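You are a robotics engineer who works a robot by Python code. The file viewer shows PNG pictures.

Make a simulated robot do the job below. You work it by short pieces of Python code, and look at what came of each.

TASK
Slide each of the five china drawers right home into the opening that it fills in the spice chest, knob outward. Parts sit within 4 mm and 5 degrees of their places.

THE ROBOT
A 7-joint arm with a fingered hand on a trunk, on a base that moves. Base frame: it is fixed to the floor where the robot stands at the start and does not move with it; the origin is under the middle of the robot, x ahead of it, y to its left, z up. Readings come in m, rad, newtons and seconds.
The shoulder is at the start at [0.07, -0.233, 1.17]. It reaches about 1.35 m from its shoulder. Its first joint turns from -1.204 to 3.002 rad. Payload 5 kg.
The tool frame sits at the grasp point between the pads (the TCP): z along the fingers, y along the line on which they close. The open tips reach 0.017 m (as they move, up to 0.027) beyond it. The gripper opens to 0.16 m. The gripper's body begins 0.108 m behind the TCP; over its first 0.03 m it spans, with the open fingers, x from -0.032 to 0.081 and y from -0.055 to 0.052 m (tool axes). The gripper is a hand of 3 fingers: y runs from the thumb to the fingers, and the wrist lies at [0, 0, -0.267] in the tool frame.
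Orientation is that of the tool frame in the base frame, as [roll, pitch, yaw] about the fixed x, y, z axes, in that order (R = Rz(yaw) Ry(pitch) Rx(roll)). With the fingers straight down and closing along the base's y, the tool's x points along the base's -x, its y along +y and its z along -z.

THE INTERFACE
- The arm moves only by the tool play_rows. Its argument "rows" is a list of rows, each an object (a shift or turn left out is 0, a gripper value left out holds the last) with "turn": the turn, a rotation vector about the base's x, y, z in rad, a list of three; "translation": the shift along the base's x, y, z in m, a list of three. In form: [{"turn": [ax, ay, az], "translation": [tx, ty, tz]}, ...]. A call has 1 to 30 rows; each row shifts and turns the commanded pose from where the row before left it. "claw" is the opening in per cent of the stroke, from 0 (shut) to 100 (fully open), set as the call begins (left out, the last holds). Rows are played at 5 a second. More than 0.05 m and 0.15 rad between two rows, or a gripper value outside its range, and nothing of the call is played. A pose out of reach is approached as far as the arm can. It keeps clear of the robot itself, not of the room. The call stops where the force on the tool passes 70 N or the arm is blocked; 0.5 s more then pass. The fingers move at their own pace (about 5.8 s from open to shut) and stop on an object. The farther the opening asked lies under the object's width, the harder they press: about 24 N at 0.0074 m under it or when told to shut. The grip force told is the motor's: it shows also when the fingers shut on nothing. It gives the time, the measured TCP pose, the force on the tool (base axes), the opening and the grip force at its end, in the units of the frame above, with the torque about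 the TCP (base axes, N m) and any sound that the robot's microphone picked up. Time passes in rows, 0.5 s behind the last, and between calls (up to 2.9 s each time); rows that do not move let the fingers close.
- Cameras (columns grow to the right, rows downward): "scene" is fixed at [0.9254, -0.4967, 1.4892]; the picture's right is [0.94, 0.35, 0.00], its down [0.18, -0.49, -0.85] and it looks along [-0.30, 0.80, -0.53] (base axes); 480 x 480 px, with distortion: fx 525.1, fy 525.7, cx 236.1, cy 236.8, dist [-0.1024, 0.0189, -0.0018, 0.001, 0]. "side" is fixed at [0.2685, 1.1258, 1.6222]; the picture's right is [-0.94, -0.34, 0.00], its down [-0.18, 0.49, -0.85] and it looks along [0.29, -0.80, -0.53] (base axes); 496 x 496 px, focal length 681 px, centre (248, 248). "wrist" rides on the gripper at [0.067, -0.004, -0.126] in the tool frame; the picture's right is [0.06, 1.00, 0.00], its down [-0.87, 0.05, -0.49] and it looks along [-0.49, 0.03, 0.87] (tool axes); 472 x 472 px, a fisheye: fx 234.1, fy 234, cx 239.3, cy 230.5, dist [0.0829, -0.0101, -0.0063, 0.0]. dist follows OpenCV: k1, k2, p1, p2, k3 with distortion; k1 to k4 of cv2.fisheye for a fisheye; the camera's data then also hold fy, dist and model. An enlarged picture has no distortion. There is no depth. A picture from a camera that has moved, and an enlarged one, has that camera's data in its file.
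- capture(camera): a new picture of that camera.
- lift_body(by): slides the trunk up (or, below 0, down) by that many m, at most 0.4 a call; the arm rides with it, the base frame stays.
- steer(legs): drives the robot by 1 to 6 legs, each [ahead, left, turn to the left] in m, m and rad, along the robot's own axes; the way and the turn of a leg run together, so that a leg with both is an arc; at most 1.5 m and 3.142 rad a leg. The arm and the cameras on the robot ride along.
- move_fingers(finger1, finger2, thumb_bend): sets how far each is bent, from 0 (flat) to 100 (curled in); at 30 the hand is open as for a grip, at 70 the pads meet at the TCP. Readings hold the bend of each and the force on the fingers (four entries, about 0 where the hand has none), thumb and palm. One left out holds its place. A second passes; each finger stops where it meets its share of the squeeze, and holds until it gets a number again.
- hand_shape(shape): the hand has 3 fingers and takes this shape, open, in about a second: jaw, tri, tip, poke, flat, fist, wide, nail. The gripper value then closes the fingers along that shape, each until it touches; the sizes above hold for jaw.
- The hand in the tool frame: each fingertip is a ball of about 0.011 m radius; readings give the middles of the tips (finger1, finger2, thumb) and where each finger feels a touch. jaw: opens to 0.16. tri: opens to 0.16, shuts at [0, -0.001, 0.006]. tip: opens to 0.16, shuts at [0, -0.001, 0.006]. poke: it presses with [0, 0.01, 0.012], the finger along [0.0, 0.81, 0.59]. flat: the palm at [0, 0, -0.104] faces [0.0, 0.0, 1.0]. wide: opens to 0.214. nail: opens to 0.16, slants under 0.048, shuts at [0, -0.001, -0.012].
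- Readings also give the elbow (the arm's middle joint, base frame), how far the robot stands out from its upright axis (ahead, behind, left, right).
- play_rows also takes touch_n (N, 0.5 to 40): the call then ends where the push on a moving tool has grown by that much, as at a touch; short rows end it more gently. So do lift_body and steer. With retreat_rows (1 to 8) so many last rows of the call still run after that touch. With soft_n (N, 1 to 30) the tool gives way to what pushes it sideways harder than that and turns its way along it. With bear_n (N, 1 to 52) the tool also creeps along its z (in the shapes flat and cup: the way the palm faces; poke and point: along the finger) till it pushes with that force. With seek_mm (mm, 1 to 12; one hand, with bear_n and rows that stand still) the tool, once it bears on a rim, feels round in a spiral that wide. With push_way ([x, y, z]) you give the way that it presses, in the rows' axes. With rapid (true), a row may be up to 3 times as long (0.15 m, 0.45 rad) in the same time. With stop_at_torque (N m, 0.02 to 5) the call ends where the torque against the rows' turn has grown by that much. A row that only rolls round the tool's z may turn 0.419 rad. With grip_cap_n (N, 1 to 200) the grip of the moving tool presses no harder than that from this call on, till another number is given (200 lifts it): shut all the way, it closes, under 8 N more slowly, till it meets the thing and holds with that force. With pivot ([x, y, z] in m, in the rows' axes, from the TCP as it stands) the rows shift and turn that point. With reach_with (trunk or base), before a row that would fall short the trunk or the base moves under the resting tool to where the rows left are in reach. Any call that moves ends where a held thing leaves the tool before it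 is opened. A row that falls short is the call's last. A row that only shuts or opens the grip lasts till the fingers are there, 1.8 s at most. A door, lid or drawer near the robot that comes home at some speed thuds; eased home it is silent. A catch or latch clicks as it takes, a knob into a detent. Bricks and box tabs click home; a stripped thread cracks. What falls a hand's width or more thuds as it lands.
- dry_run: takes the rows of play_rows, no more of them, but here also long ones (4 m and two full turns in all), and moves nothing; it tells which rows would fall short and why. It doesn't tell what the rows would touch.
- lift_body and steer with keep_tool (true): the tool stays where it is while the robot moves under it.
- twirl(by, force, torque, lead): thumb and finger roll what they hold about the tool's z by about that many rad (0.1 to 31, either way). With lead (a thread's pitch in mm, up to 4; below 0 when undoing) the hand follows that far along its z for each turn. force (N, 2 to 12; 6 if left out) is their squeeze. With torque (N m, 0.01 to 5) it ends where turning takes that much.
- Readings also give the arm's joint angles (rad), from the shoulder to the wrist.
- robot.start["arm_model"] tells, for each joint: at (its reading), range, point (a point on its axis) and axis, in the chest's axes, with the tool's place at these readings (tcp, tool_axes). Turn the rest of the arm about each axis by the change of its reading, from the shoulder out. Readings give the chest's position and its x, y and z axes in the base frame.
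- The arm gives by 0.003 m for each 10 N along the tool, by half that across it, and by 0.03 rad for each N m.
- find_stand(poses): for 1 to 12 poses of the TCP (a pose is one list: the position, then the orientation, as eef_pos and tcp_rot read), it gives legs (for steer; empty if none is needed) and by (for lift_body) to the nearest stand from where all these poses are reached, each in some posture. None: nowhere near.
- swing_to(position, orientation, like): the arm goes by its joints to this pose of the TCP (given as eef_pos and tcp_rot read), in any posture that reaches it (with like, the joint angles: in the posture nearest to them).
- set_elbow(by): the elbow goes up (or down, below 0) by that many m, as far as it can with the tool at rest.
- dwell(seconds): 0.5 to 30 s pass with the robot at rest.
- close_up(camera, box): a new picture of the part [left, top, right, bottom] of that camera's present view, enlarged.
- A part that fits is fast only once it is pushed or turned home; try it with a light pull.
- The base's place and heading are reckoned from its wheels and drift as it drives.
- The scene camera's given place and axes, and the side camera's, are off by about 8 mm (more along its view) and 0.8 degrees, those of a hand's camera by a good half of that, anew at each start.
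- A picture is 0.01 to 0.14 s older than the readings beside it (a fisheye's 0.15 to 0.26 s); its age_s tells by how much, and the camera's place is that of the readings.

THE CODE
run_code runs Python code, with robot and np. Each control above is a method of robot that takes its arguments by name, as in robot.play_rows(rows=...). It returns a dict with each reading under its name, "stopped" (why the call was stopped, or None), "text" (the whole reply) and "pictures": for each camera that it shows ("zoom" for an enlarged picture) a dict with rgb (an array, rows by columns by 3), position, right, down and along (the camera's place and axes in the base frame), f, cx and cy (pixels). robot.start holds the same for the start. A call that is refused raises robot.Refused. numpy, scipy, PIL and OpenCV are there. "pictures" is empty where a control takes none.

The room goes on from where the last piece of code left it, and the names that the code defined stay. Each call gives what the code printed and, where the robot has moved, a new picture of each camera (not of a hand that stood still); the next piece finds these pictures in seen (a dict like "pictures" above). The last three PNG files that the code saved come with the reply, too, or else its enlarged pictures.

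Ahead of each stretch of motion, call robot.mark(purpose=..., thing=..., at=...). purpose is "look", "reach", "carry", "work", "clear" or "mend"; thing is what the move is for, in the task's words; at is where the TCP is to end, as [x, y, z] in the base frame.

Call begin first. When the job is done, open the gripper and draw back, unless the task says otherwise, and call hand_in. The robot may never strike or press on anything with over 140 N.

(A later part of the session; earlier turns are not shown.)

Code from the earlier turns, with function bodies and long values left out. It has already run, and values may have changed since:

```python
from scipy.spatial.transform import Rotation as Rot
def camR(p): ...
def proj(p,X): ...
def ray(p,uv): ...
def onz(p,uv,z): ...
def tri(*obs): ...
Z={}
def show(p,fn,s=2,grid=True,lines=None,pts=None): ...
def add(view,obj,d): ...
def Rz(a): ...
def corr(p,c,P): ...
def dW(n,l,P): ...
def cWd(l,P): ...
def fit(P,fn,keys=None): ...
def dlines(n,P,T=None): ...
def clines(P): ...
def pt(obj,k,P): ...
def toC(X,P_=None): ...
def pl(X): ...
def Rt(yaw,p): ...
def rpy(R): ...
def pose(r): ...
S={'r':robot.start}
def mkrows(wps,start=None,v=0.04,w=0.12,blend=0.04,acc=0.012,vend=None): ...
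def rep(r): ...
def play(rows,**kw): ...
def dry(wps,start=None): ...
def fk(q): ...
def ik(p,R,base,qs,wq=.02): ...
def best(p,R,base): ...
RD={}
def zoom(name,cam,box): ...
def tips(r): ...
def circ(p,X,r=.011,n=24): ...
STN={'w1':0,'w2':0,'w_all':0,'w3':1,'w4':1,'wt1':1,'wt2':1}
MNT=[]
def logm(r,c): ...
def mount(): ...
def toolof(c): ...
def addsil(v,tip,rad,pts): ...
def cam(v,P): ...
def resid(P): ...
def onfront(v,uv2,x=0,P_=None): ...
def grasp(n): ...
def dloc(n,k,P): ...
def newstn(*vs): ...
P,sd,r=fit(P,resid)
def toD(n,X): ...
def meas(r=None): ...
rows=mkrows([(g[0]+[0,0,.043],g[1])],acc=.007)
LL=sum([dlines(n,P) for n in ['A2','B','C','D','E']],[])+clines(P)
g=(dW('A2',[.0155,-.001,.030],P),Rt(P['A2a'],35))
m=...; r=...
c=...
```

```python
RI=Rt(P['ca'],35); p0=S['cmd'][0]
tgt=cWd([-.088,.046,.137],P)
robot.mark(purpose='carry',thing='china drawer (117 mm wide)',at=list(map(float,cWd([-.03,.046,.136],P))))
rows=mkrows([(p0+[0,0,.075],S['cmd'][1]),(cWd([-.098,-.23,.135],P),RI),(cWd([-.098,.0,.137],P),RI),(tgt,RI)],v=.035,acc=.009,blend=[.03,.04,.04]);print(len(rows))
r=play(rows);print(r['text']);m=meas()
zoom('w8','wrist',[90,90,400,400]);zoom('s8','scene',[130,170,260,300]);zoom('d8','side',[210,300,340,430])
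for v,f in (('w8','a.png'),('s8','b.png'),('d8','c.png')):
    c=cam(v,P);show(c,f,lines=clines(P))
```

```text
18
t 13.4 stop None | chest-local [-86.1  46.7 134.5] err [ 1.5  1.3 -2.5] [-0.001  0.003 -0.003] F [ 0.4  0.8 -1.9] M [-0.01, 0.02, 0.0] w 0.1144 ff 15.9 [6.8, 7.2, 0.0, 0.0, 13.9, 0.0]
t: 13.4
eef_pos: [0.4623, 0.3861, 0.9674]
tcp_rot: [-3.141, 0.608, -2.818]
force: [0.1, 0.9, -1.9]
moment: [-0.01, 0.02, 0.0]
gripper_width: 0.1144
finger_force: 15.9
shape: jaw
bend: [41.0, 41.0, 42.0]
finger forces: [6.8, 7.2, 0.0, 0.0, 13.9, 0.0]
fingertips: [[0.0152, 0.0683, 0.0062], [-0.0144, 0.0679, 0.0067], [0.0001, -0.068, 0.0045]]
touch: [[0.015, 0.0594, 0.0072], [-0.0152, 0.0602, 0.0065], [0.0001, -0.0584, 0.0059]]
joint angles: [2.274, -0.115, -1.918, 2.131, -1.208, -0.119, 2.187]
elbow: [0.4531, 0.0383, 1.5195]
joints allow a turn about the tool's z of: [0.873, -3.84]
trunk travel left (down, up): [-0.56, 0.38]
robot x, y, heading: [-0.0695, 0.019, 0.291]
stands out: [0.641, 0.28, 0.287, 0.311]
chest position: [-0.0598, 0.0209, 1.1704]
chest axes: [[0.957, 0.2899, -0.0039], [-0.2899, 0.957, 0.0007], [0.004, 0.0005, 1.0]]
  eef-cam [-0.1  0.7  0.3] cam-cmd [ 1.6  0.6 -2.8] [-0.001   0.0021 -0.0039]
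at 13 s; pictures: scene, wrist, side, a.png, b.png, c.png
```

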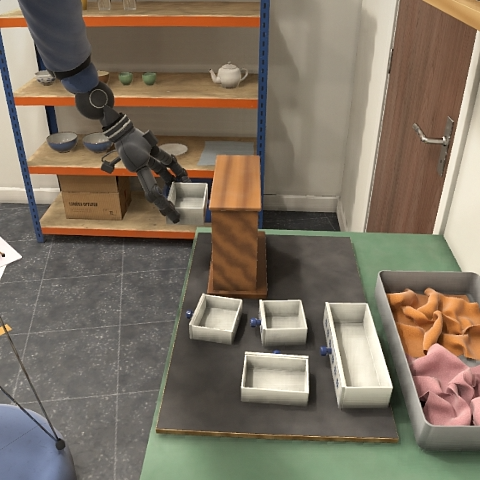

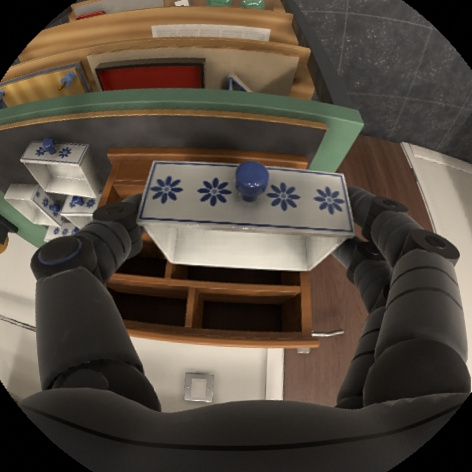

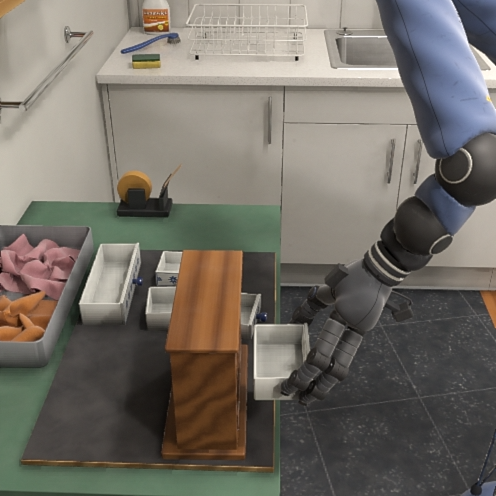

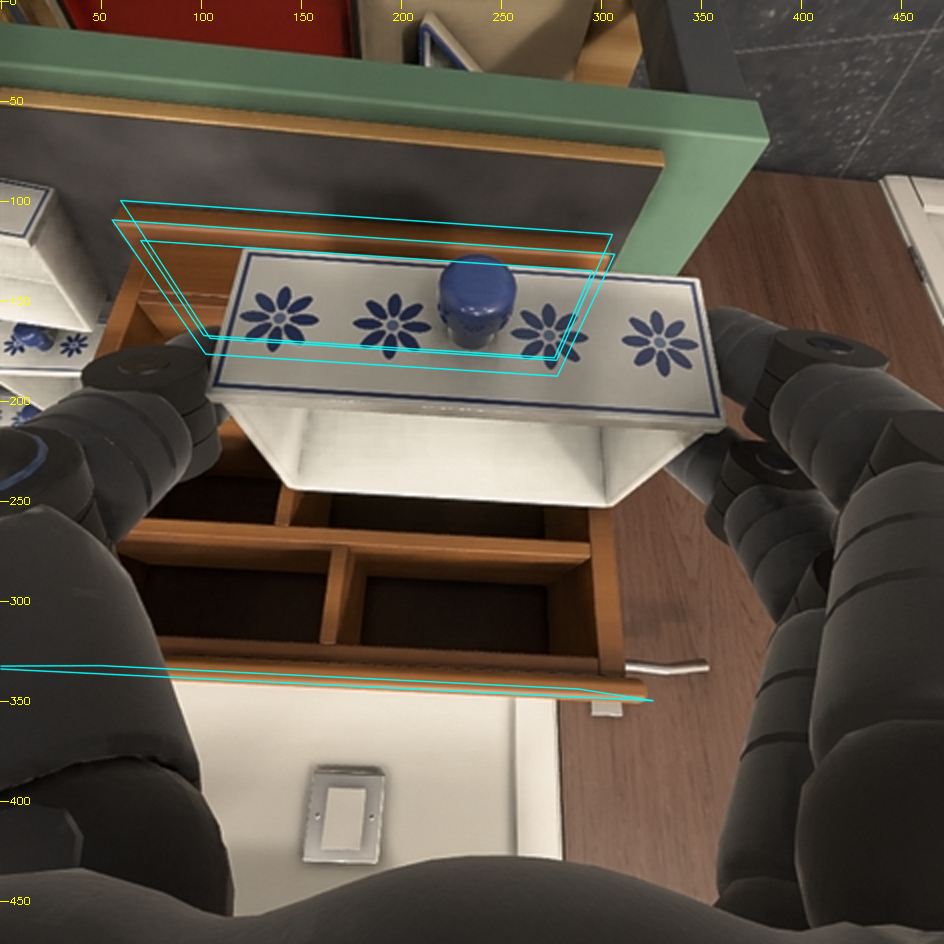

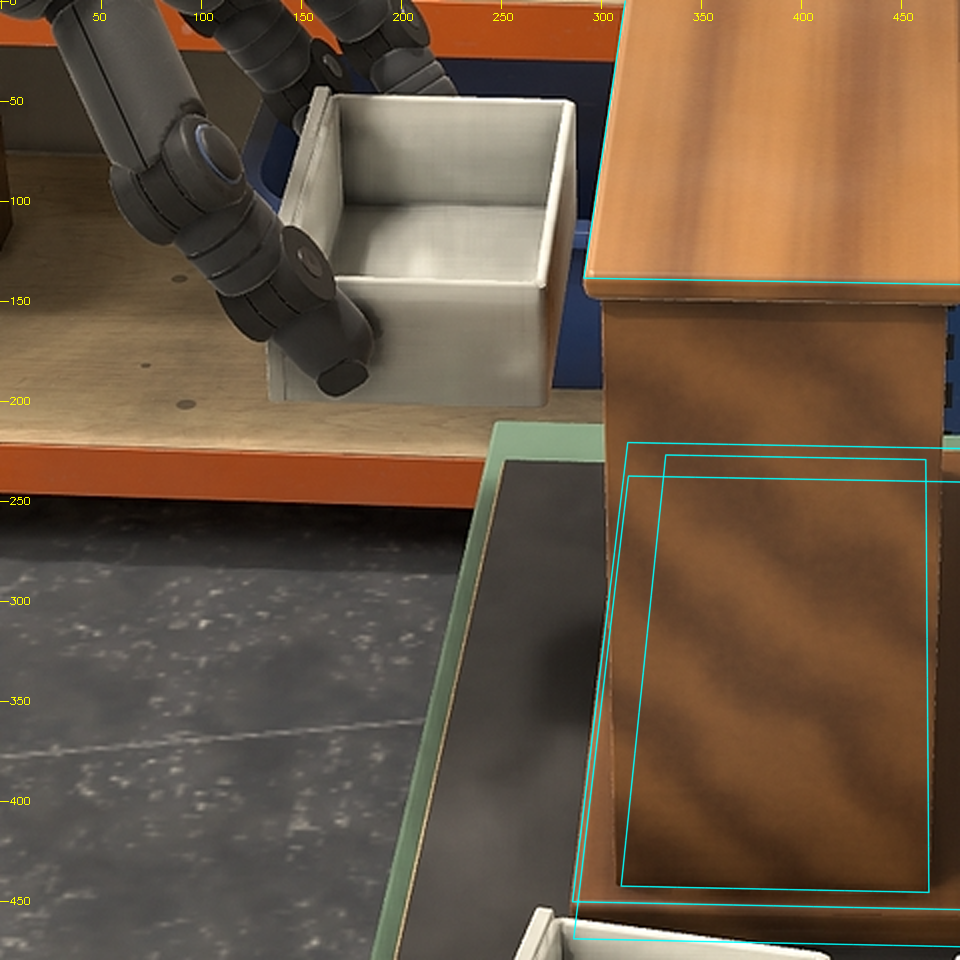

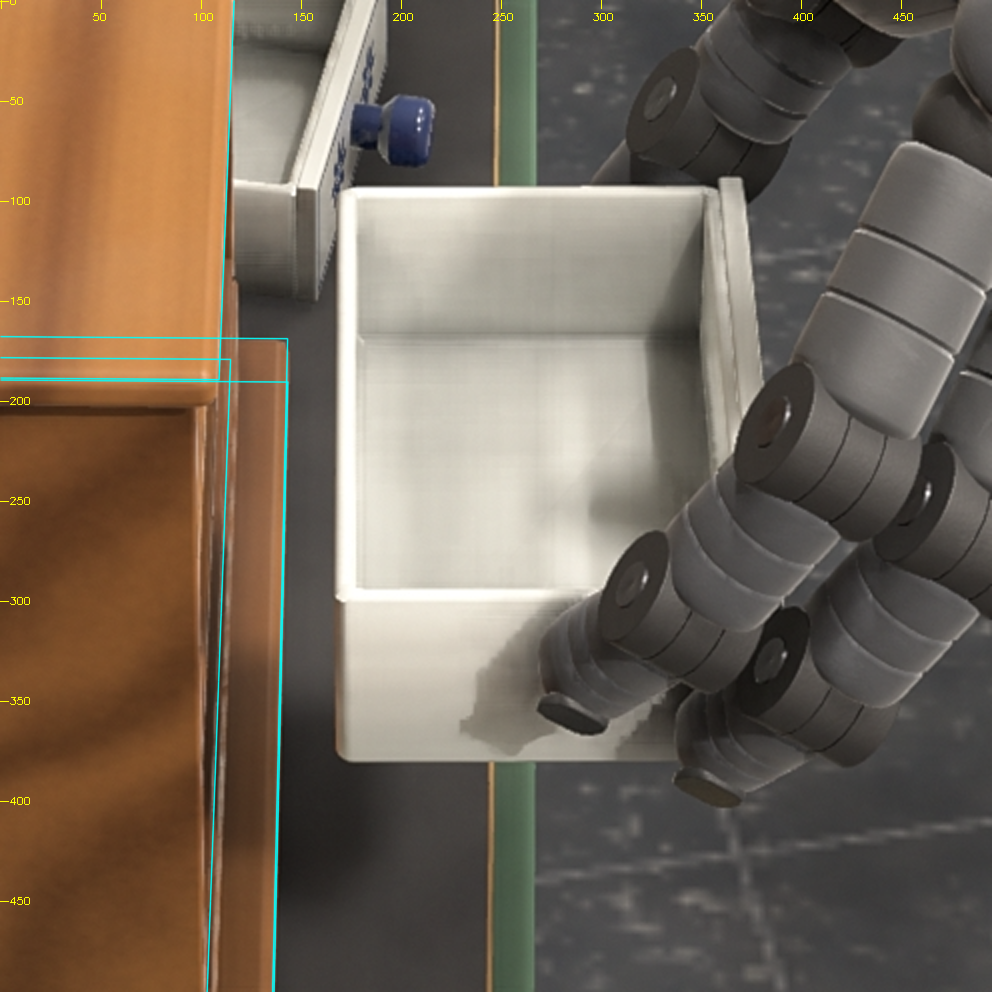

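```python
zoom('w8a','wrist',[105,235,225,355]);zoom('w8b','wrist',[220,240,340,360]);zoom('w8c','wrist',[85,130,205,250])
def bright(p,gam=.7):
    q=dict(p);q['rgb']=(255*(p['rgb']/255.)**gam).astype(np.uint8);return q
show(bright(Z['w8a']),'a.png');show(bright(Z['w8b']),'b.png');show(bright(Z['w8c']),'c.png')
```

```text
at 13 s; pictures: a.png, b.png, c.png
```

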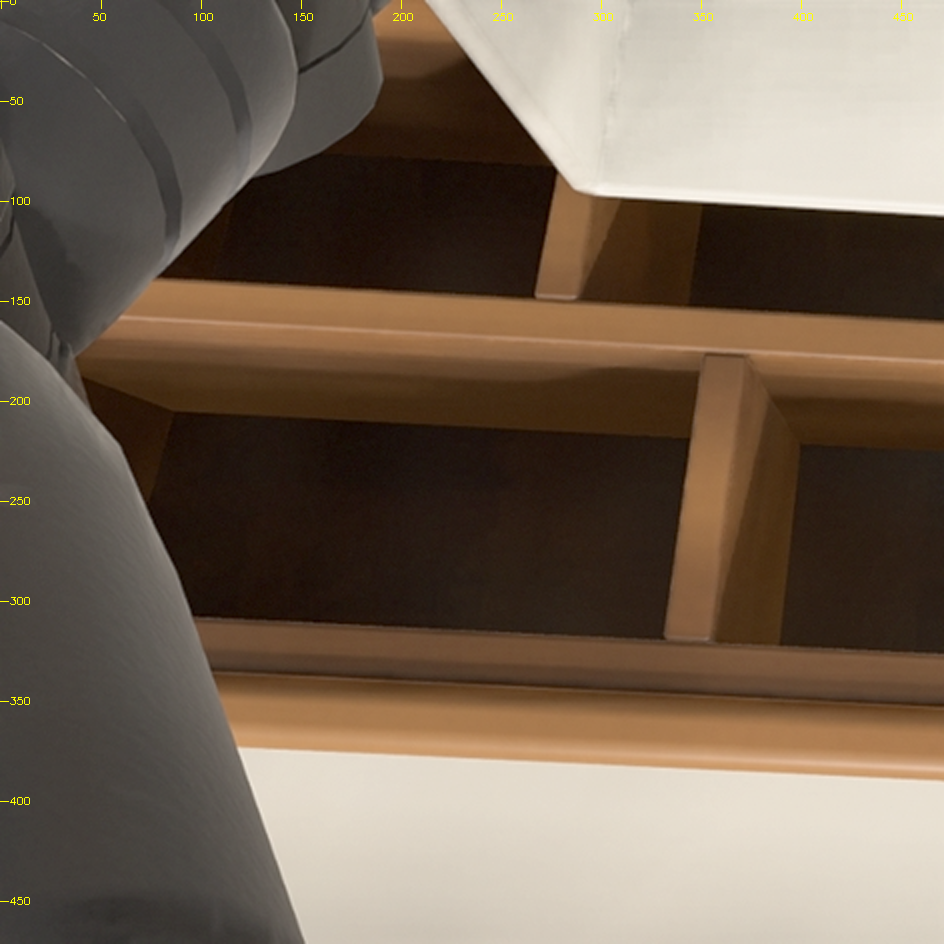

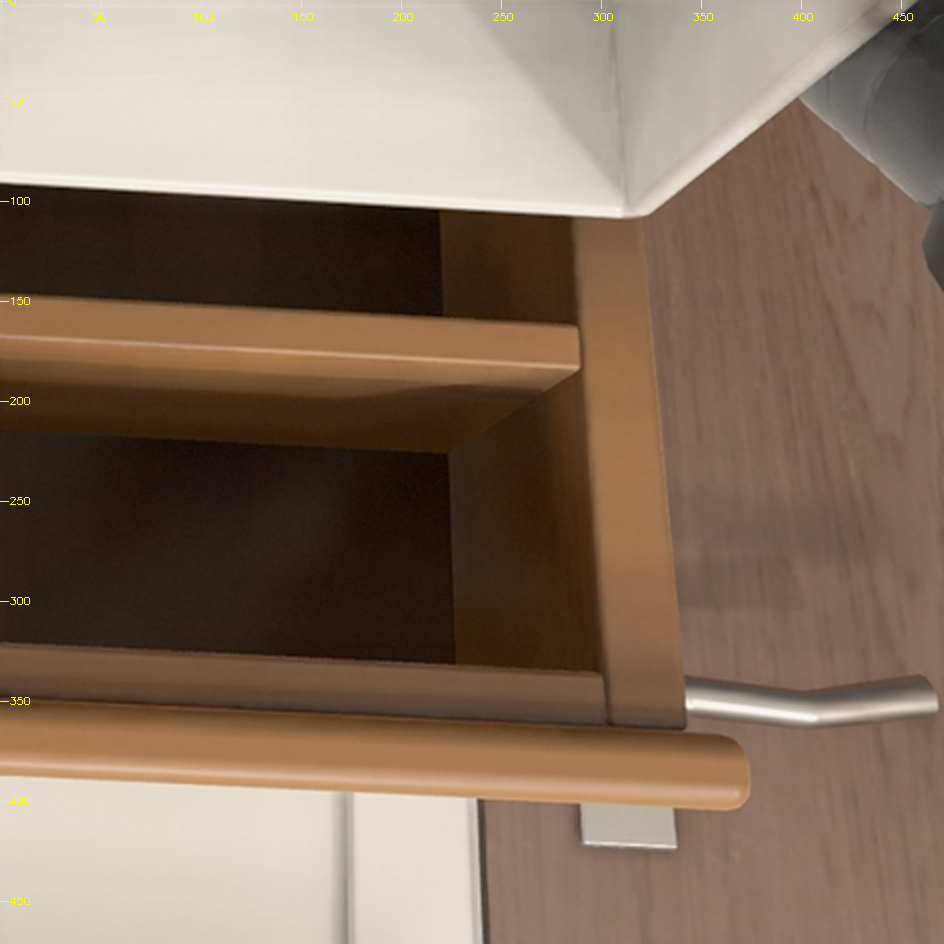

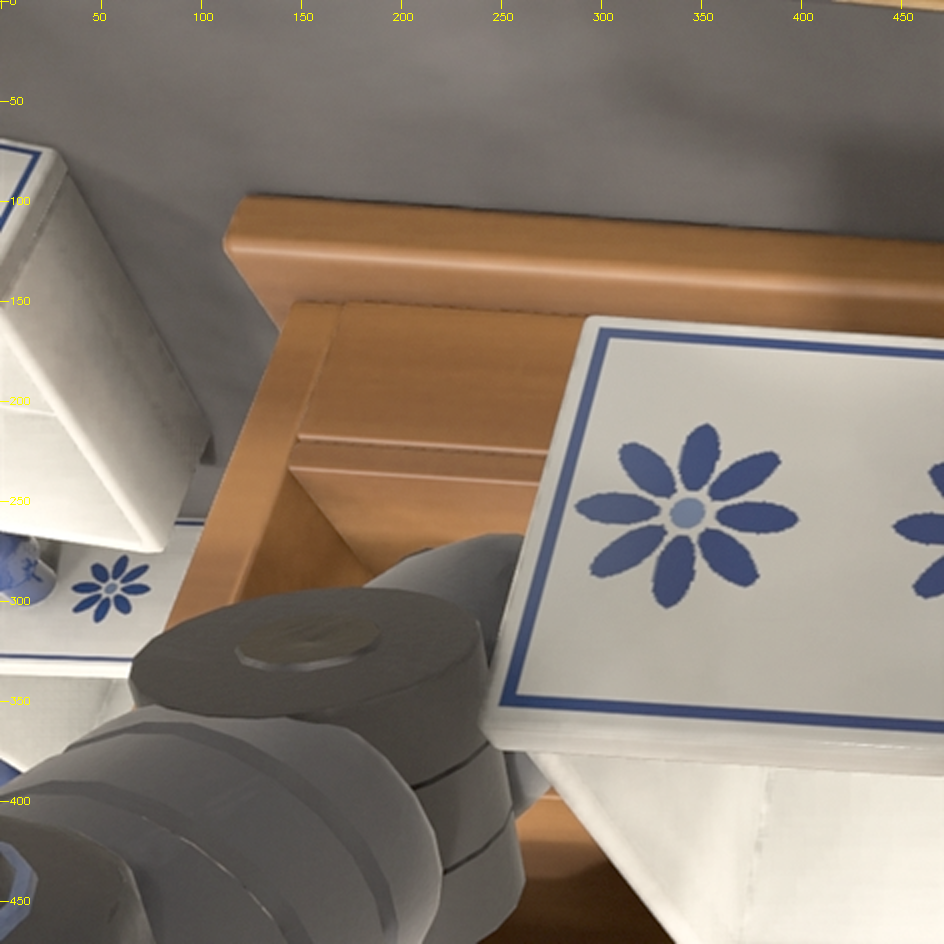

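```python
P.update(hi=.106,f1=.046,f2=.104,f3=.154,ts=.006,c3=.19,ym=-.016,yt=.006,td=.006,dep=.08)
def fr(k,P):
    y={'+':P['hi'],'-':-P['hi'],'m-':P['ym']-P['td']/2,'m+':P['ym']+P['td']/2,'t-':P['yt']-P['td']/2,'t+':P['yt']+P['td']/2}[k[0]]
    z={'f1':P['f1'],'f2':P['f2'],'f3':P['f3'],'c1':P['f2']-P['ts'],'c2':P['f3']-P['ts'],'c3':P['c3']}[k[1]]
    return cWd([P['dep'] if len(k)>2 else 0,y,z],P)
def heldT(o,P):
    return cWd([P[o+'0'],P[o+'1'],P[o+'2']],P),Rz(P['ca'])@Rot.from_rotvec([P[o+'3'],P[o+'4'],P[o+'5']]).as_matrix()
pt0=pt
def pt(o,k,P):
    if o=='fr': return fr(k,P)
    if '_' in o: p,R=heldT(o,P); return p+R@dloc(o,k,P)
    return pt0(o,k,P)
def newheld(o,l):
    for i in range(6): P[o+str(i)]=(list(l)+[0,0,0])[i]
newheld('A_h',[-.103,.048,.106]);newstn('w8','w8a','w8b','w8c')
add('w8a','fr',{('m-','c2'):(535,296),('m+','c2'):(579,298),('t-','f3'):(703,353),('t+','f3'):(750,355),('t-','c3'):(664,638),('t+','c3'):(714,641),('-','f3','k'):(175,411),('t+','f3','k'):(800,443)})
add('w8b','fr',{('+','c2'):(579,324),('+','f3'):(581,369),('+','c3'):(604,672),('+','f3','k'):(448,453)})
add('w8c','fr',{('-','f1'):(289,466)});add('w8c','ch',{'BF-':(294,301),'QF-':(243,193),'PF-':(219,246)})
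add('w4','fr',{('+','f1'):(683,334),('+','f2'):(859,388),('m-','f2'):(494,376),('t-','f3'):(719,437)})
add('w8c','A_h',{'F-b':(587,315),'F-t':(477,718)});add('w8','A_h',{'F+b':(699,279),'F+t':(727,424)})
add('w8a','A_h',{'K-t':(578,194)});add('w8b','A_h',{'K+t':(643,219)})
add('s8','A_h',{'F+t':(316,87),'K+t':(575,100),'K-t':(546,287),'K-b':(545,407),'F-b':(270,401)})
add('d8','A_h',{'K-t':(339,186),'K+t':(335,600),'K+b':(337,762),'F-t':(743,177)})
P,sd,r=fit(P,resid)
print('rms',r.std(),np.abs(r).max())
for k in P:
    if k[0]!='n' or k[1]=='3':print(k,round(P[k],4),round(sd[k],4),end=' | ')
print('\nfloor2',onfront('w8c',(540,797))*1000)
def flines(P):
    L=[]
    for ya,yb,f,c in [('-','+','f1','c1'),('-','m-','f2','c2'),('m+','+','f2','c2'),('-','t-','f3','c3'),('t+','+','f3','c3')]:
        q=[fr(k,P) for k in((ya,f),(yb,f),(yb,c),(ya,c))];L+=[(q[i],q[(i+1)%4],(0,255,255)) for i in range(4)]
    return L
LL=flines(P)+dlines('A',P,heldT('A_h',P))
for v,f in (('w8a','a.png'),('w8b','b.png'),('w8c','c.png')): show(bright(cam(v,P)),f,lines=LL)
```

```text
rms 0.8673672579774393 6.419168520877392
z0 0.8331 0.0008 | t 0.0043 0.0002 | L 0.0793 0.0002 | dw 0.0003 0.0001 | dh 0.0017 0.0001 | Ax 0.641 0.001 | Ay 0.0122 0.0008 | Aa 0.2297 0.0024 | Aw 0.1178 0.0003 | Ah 0.0414 0.0002 | Bx 0.5968 0.0009 | By 0.1734 0.0008 | Ba 0.1456 0.0027 | Bw 0.0938 0.0003 | Bh 0.033 0.0002 | Cx 0.7724 0.001 | Cy 0.1105 0.0009 | Ca -1.3151 0.003 | Cw 0.1057 0.0004 | Ch 0.0336 0.0003 | Dx 0.7186 0.001 | Dy 0.1916 0.0008 | Da 0.385 0.0029 | Dw 0.0822 0.0003 | Dh 0.0411 0.0002 | Ex 0.8573 0.0011 | Ey 0.1579 0.0009 | Ea 0.3342 0.0021 | Ew 0.2078 0.0005 | Eh 0.0495 0.0002 | cx 0.5601 0.0009 | cy 0.3689 0.0009 | ca 0.3236 0.002 | cW 0.2293 0.0006 | cD 0.0851 0.0003 | cH 0.2062 0.0006 | cb 0.013 0.0003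 | to 0.0052 0.0002 | sc0 -0.0066 0.002 | sc1 0.0033 0.0014 | sc2 -0.0219 0.0021 | sc3 -0.0028 0.0012 | sc4 0.0063 0.0019 | sc5 -0.0011 0.0014 | dc0 -0.0065 0.0021 | dc1 -0.0016 0.0014 | dc2 0.014 0.0026 | dc3 -0.0024 0.001 | dc4 0.0091 0.0017 | dc5 0.0097 0.0012 | wc0 -0.003 0.0005 | wc1 0.0018 0.0005 | wc2 0.0052 0.0008 | wc3 -0.0008 0.0014 | wc4 -0.0051 0.0018 | wc5 -0.0056 0.0015 | pf 0.0124 0.0002 | pk 0.0234 0.0003 | ps 0.007 0.0003 | A2x 0.6352 0.0009 | A2y 0.0405 0.0008 | A2a 0.2785 0.0028 | hi 0.105 0.0003 | f1 0.0491 0.0004 | f2 0.1084 0.0006 | f3 0.1579 0.0004 | ts 0.0062 0.0002 | c3 0.1938 0.0005 | ym -0.0179 0.0002 | yt 0.0062 0.0002 | td 0.0061 0.0002 | dep 0.0802 0.0007 | A_h0 -0.1047 0.0003 | A_h1 0.0477 0.0003 | A_h2 0.1053 0.0004 | A_h3 0.0015 0.0019 | A_h4 0.0106 0.0028 | A_h5 0.0001 0.0018 | n3_0 -0.0005 0.0007 | n3_1 -0.0 0.0006 | n3_2 0.0004 0.0005 | n3_3 -0.0001 0.0012 | n3_4 0.0003 0.0013 | n3_5 0.0006 0.0013 | 
floor2 [  0.     -49.5147 107.5663]
at 13 s; pictures: a.png, b.png, c.png
```

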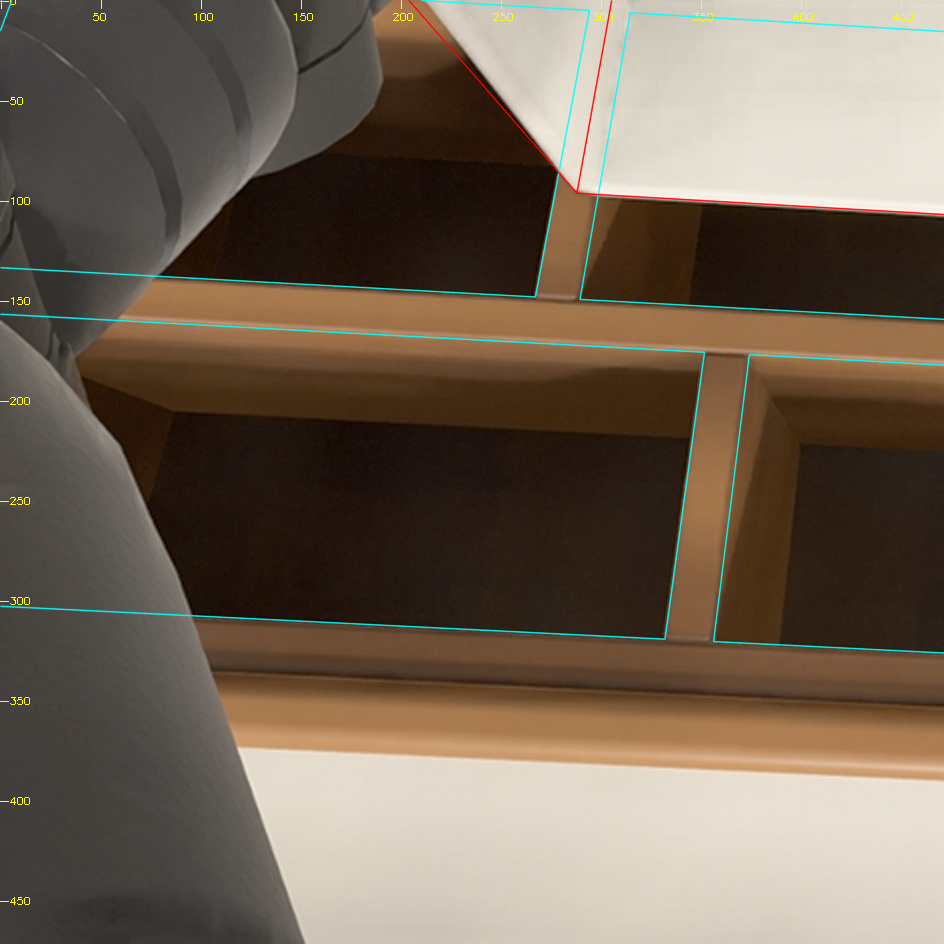

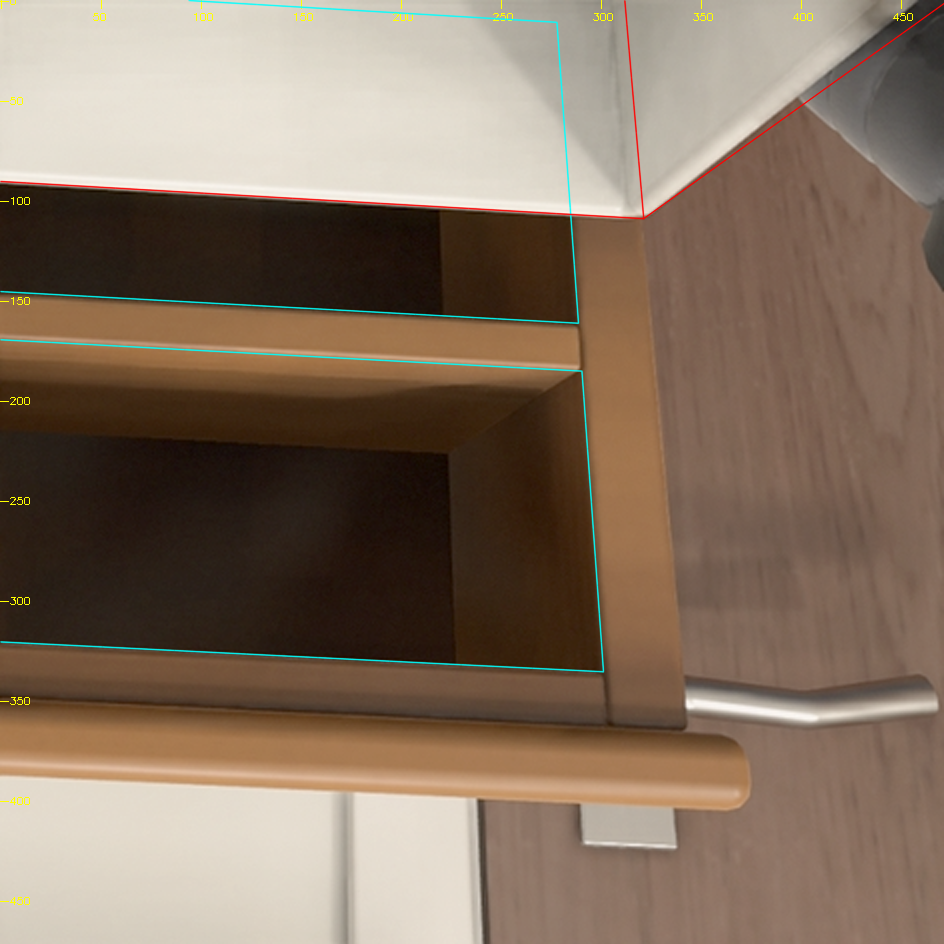

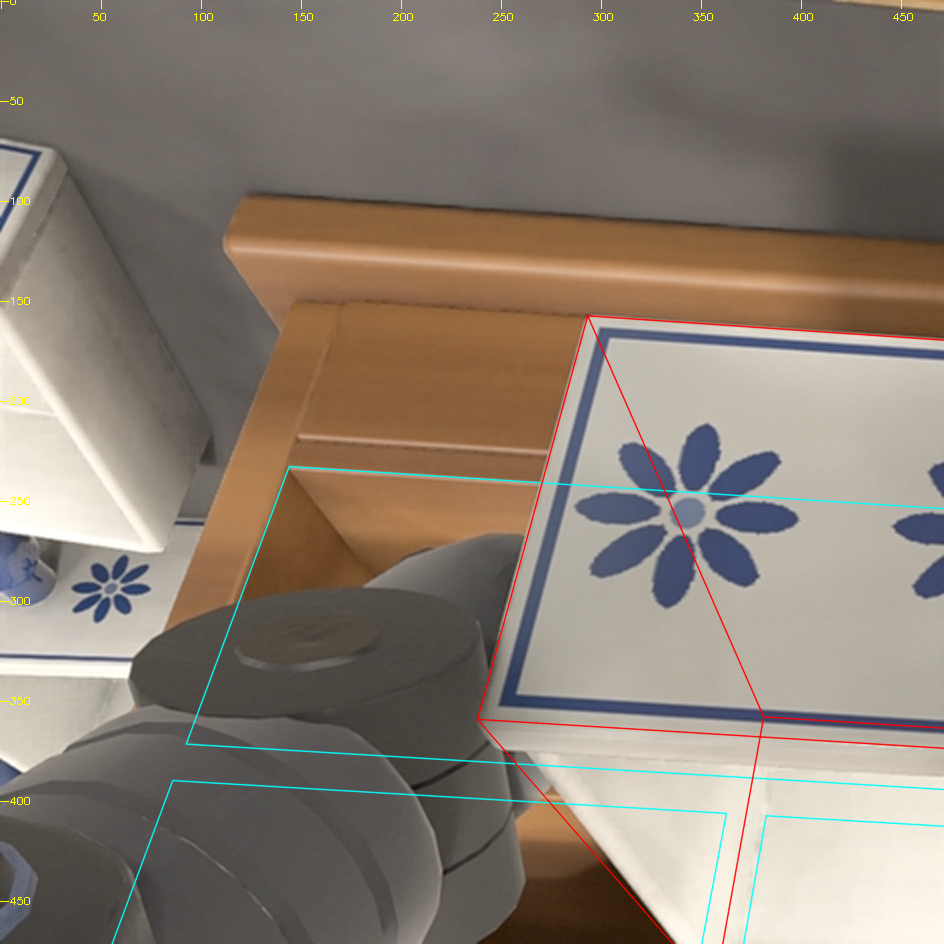

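```python
P['f2']=.1078
RC=Rz(P['ca'])
def rel(l,rot=(0,0,0),frm=None):
    p,R=frm or S['cmd']; return p+RC@np.array(l,float),Rot.from_rotvec(RC@np.array(rot,float)).as_matrix()@R
a=rel([.012,-.0026,.0049],[0,-.006,0]);b=rel([.050,-.0026,.0049],[0,-.006,0]);c=rel([.058,-.0026,.0040],[0,-.006,0])
robot.mark(purpose='carry',thing='china drawer (117 mm wide)',at=list(map(float,c[0])))
rows=mkrows([a,b,c],v=.005,w=.05,acc=.003,blend=.004);print(len(rows))
r=play(rows,touch_n=3);m=meas();print(toC(m[0])*1000,r.get('touch'))
zoom('w9','wrist',[90,90,400,400]);zoom('s9','scene',[150,160,260,270]);zoom('d9','side',[210,300,320,410])
for v,f in (('w9','a.png'),('s9','b.png'),('d9','c.png')):
    c=cam(v,P);show(c,f,lines=flines(P) if v[0]=='w' else None)
```

```text
14
t 16.6 stop None | chest-local [-30.4  43.6 138.2] err [ 0.8 -0.2 -2.6] [ 0.     0.001 -0.004] F [-0.4  0.3 -2.8] M [-0.03, 0.04, 0.0] w 0.1144 ff 16.2 [7.0, 7.3, 0.0, 0.1, 14.0, 0.0]
  eef-cam [-0.2 -0.8 -1.1] cam-cmd [ 1.   0.6 -1.5] [ 0.0003  0.0014 -0.0041]
[-30.1716  43.9792 138.778 ] [[0.0156, 0.0602, 0.0074], [-0.0153, 0.0593, 0.0067], [0.0, -0.0587, 0.0049]]
at 17 s; pictures: scene, wrist, side, a.png, b.png, c.png
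```

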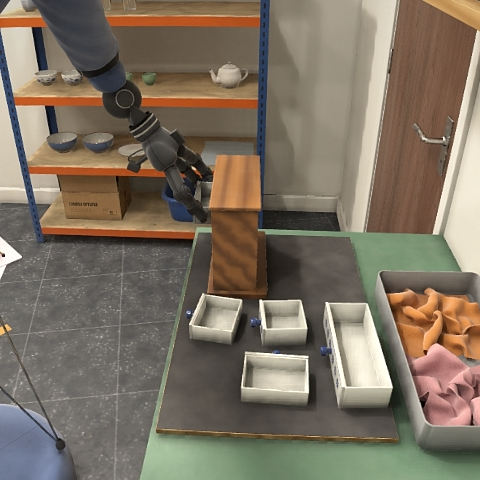

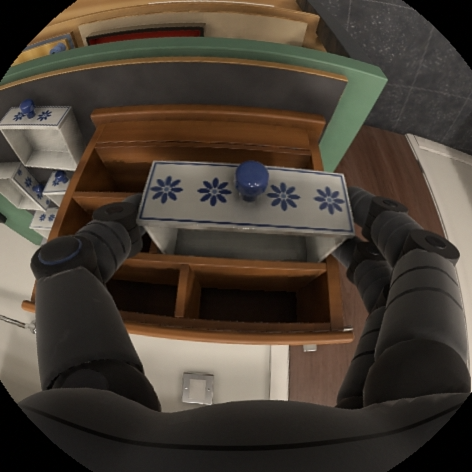

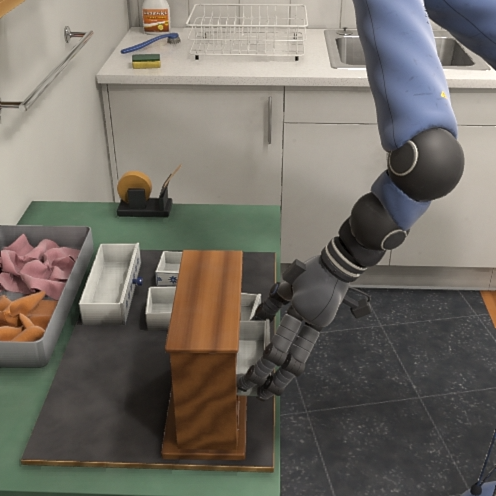

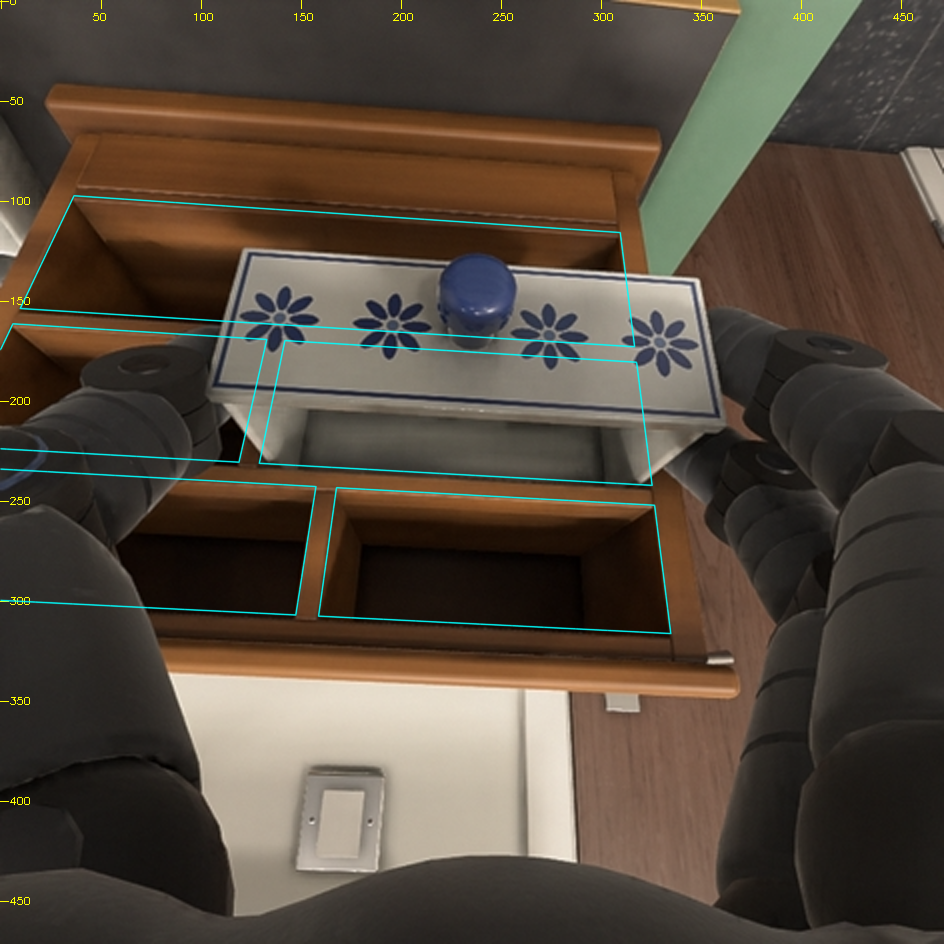

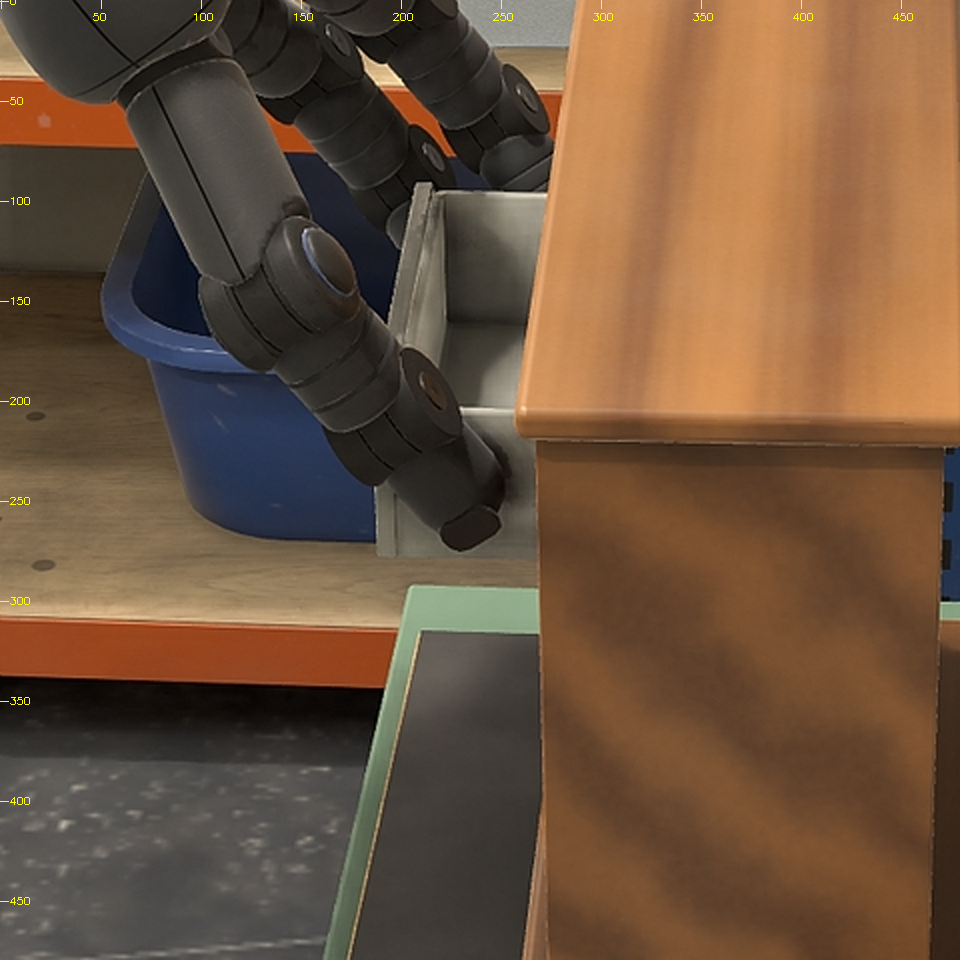

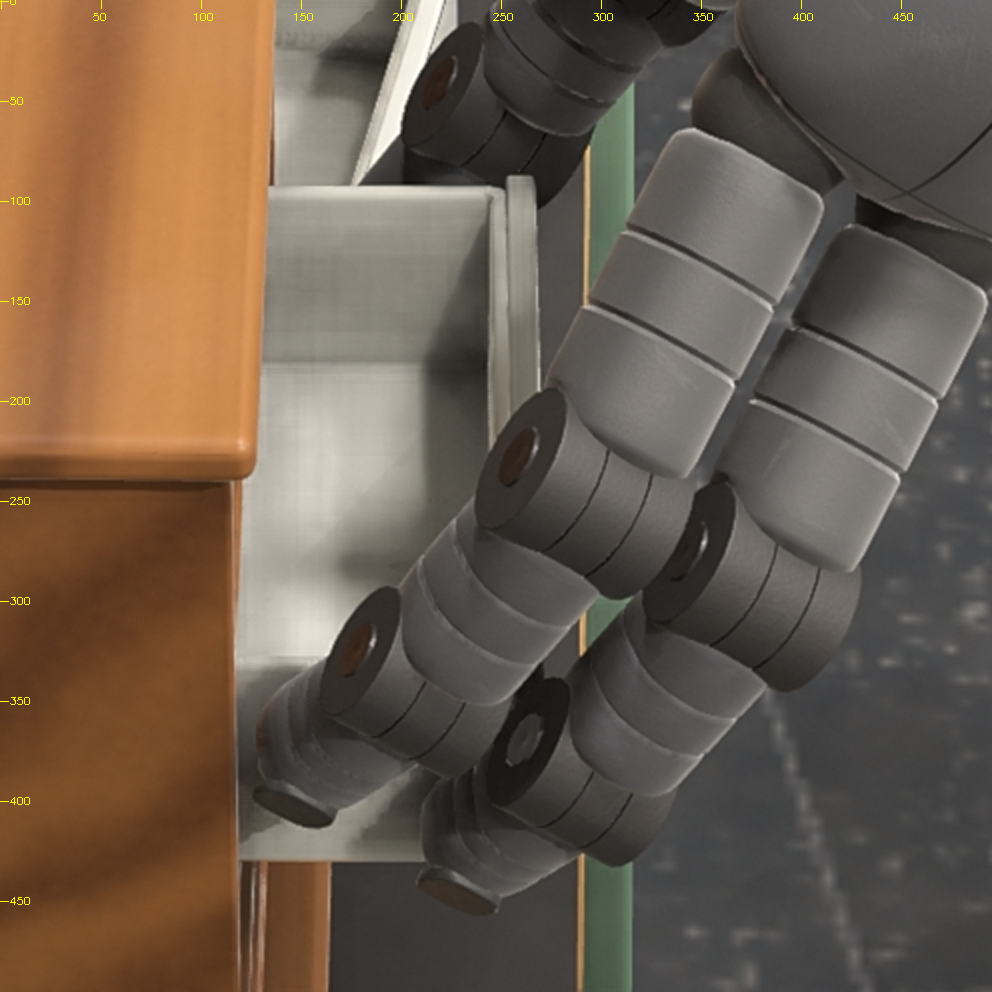

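```python
a=rel([.002,0,-.0015])
robot.mark(purpose='clear',thing='china drawer (117 mm wide)',at=list(map(float,a[0])))
r=play(mkrows([a],acc=.003)+[{}],claw=80);m=meas();print(toC(m[0])*1000,r['fingertips'])
zoom('w10','wrist',[110,110,380,380]);zoom('s10','scene',[150,160,260,270]);zoom('d10','side',[210,300,320,410])
for v,f in (('w10','a.png'),('s10','b.png'),('d10','c.png')):
    c=cam(v,P);show(c,f,lines=flines(P) if v[0]=='w' else None)
```

```text
t 17.7 stop None | chest-local [-27.8  44.1 138.1] err [ 1.2  0.5 -1.2] [ 0.001 -0.001 -0.005] F [ 0.3 -0.1 -0.5] M [0.01, -0.01, -0.01] w 0.1269 ff 0.1 [0.1, 0.1, 0.0, 0.0, 0.0, 0.0]
  eef-cam [-0.6 -0.2 -0.1] cam-cmd [ 1.8  0.6 -1.1] [ 0.0009  0.0004 -0.0031]
[-27.5015  44.1204 138.148 ] [[0.0156, 0.0736, 0.007], [-0.0149, 0.074, 0.0067], [-0.0003, -0.0752, 0.0047]]
at 18 s; pictures: scene, wrist, side, a.png, b.png, c.png
```

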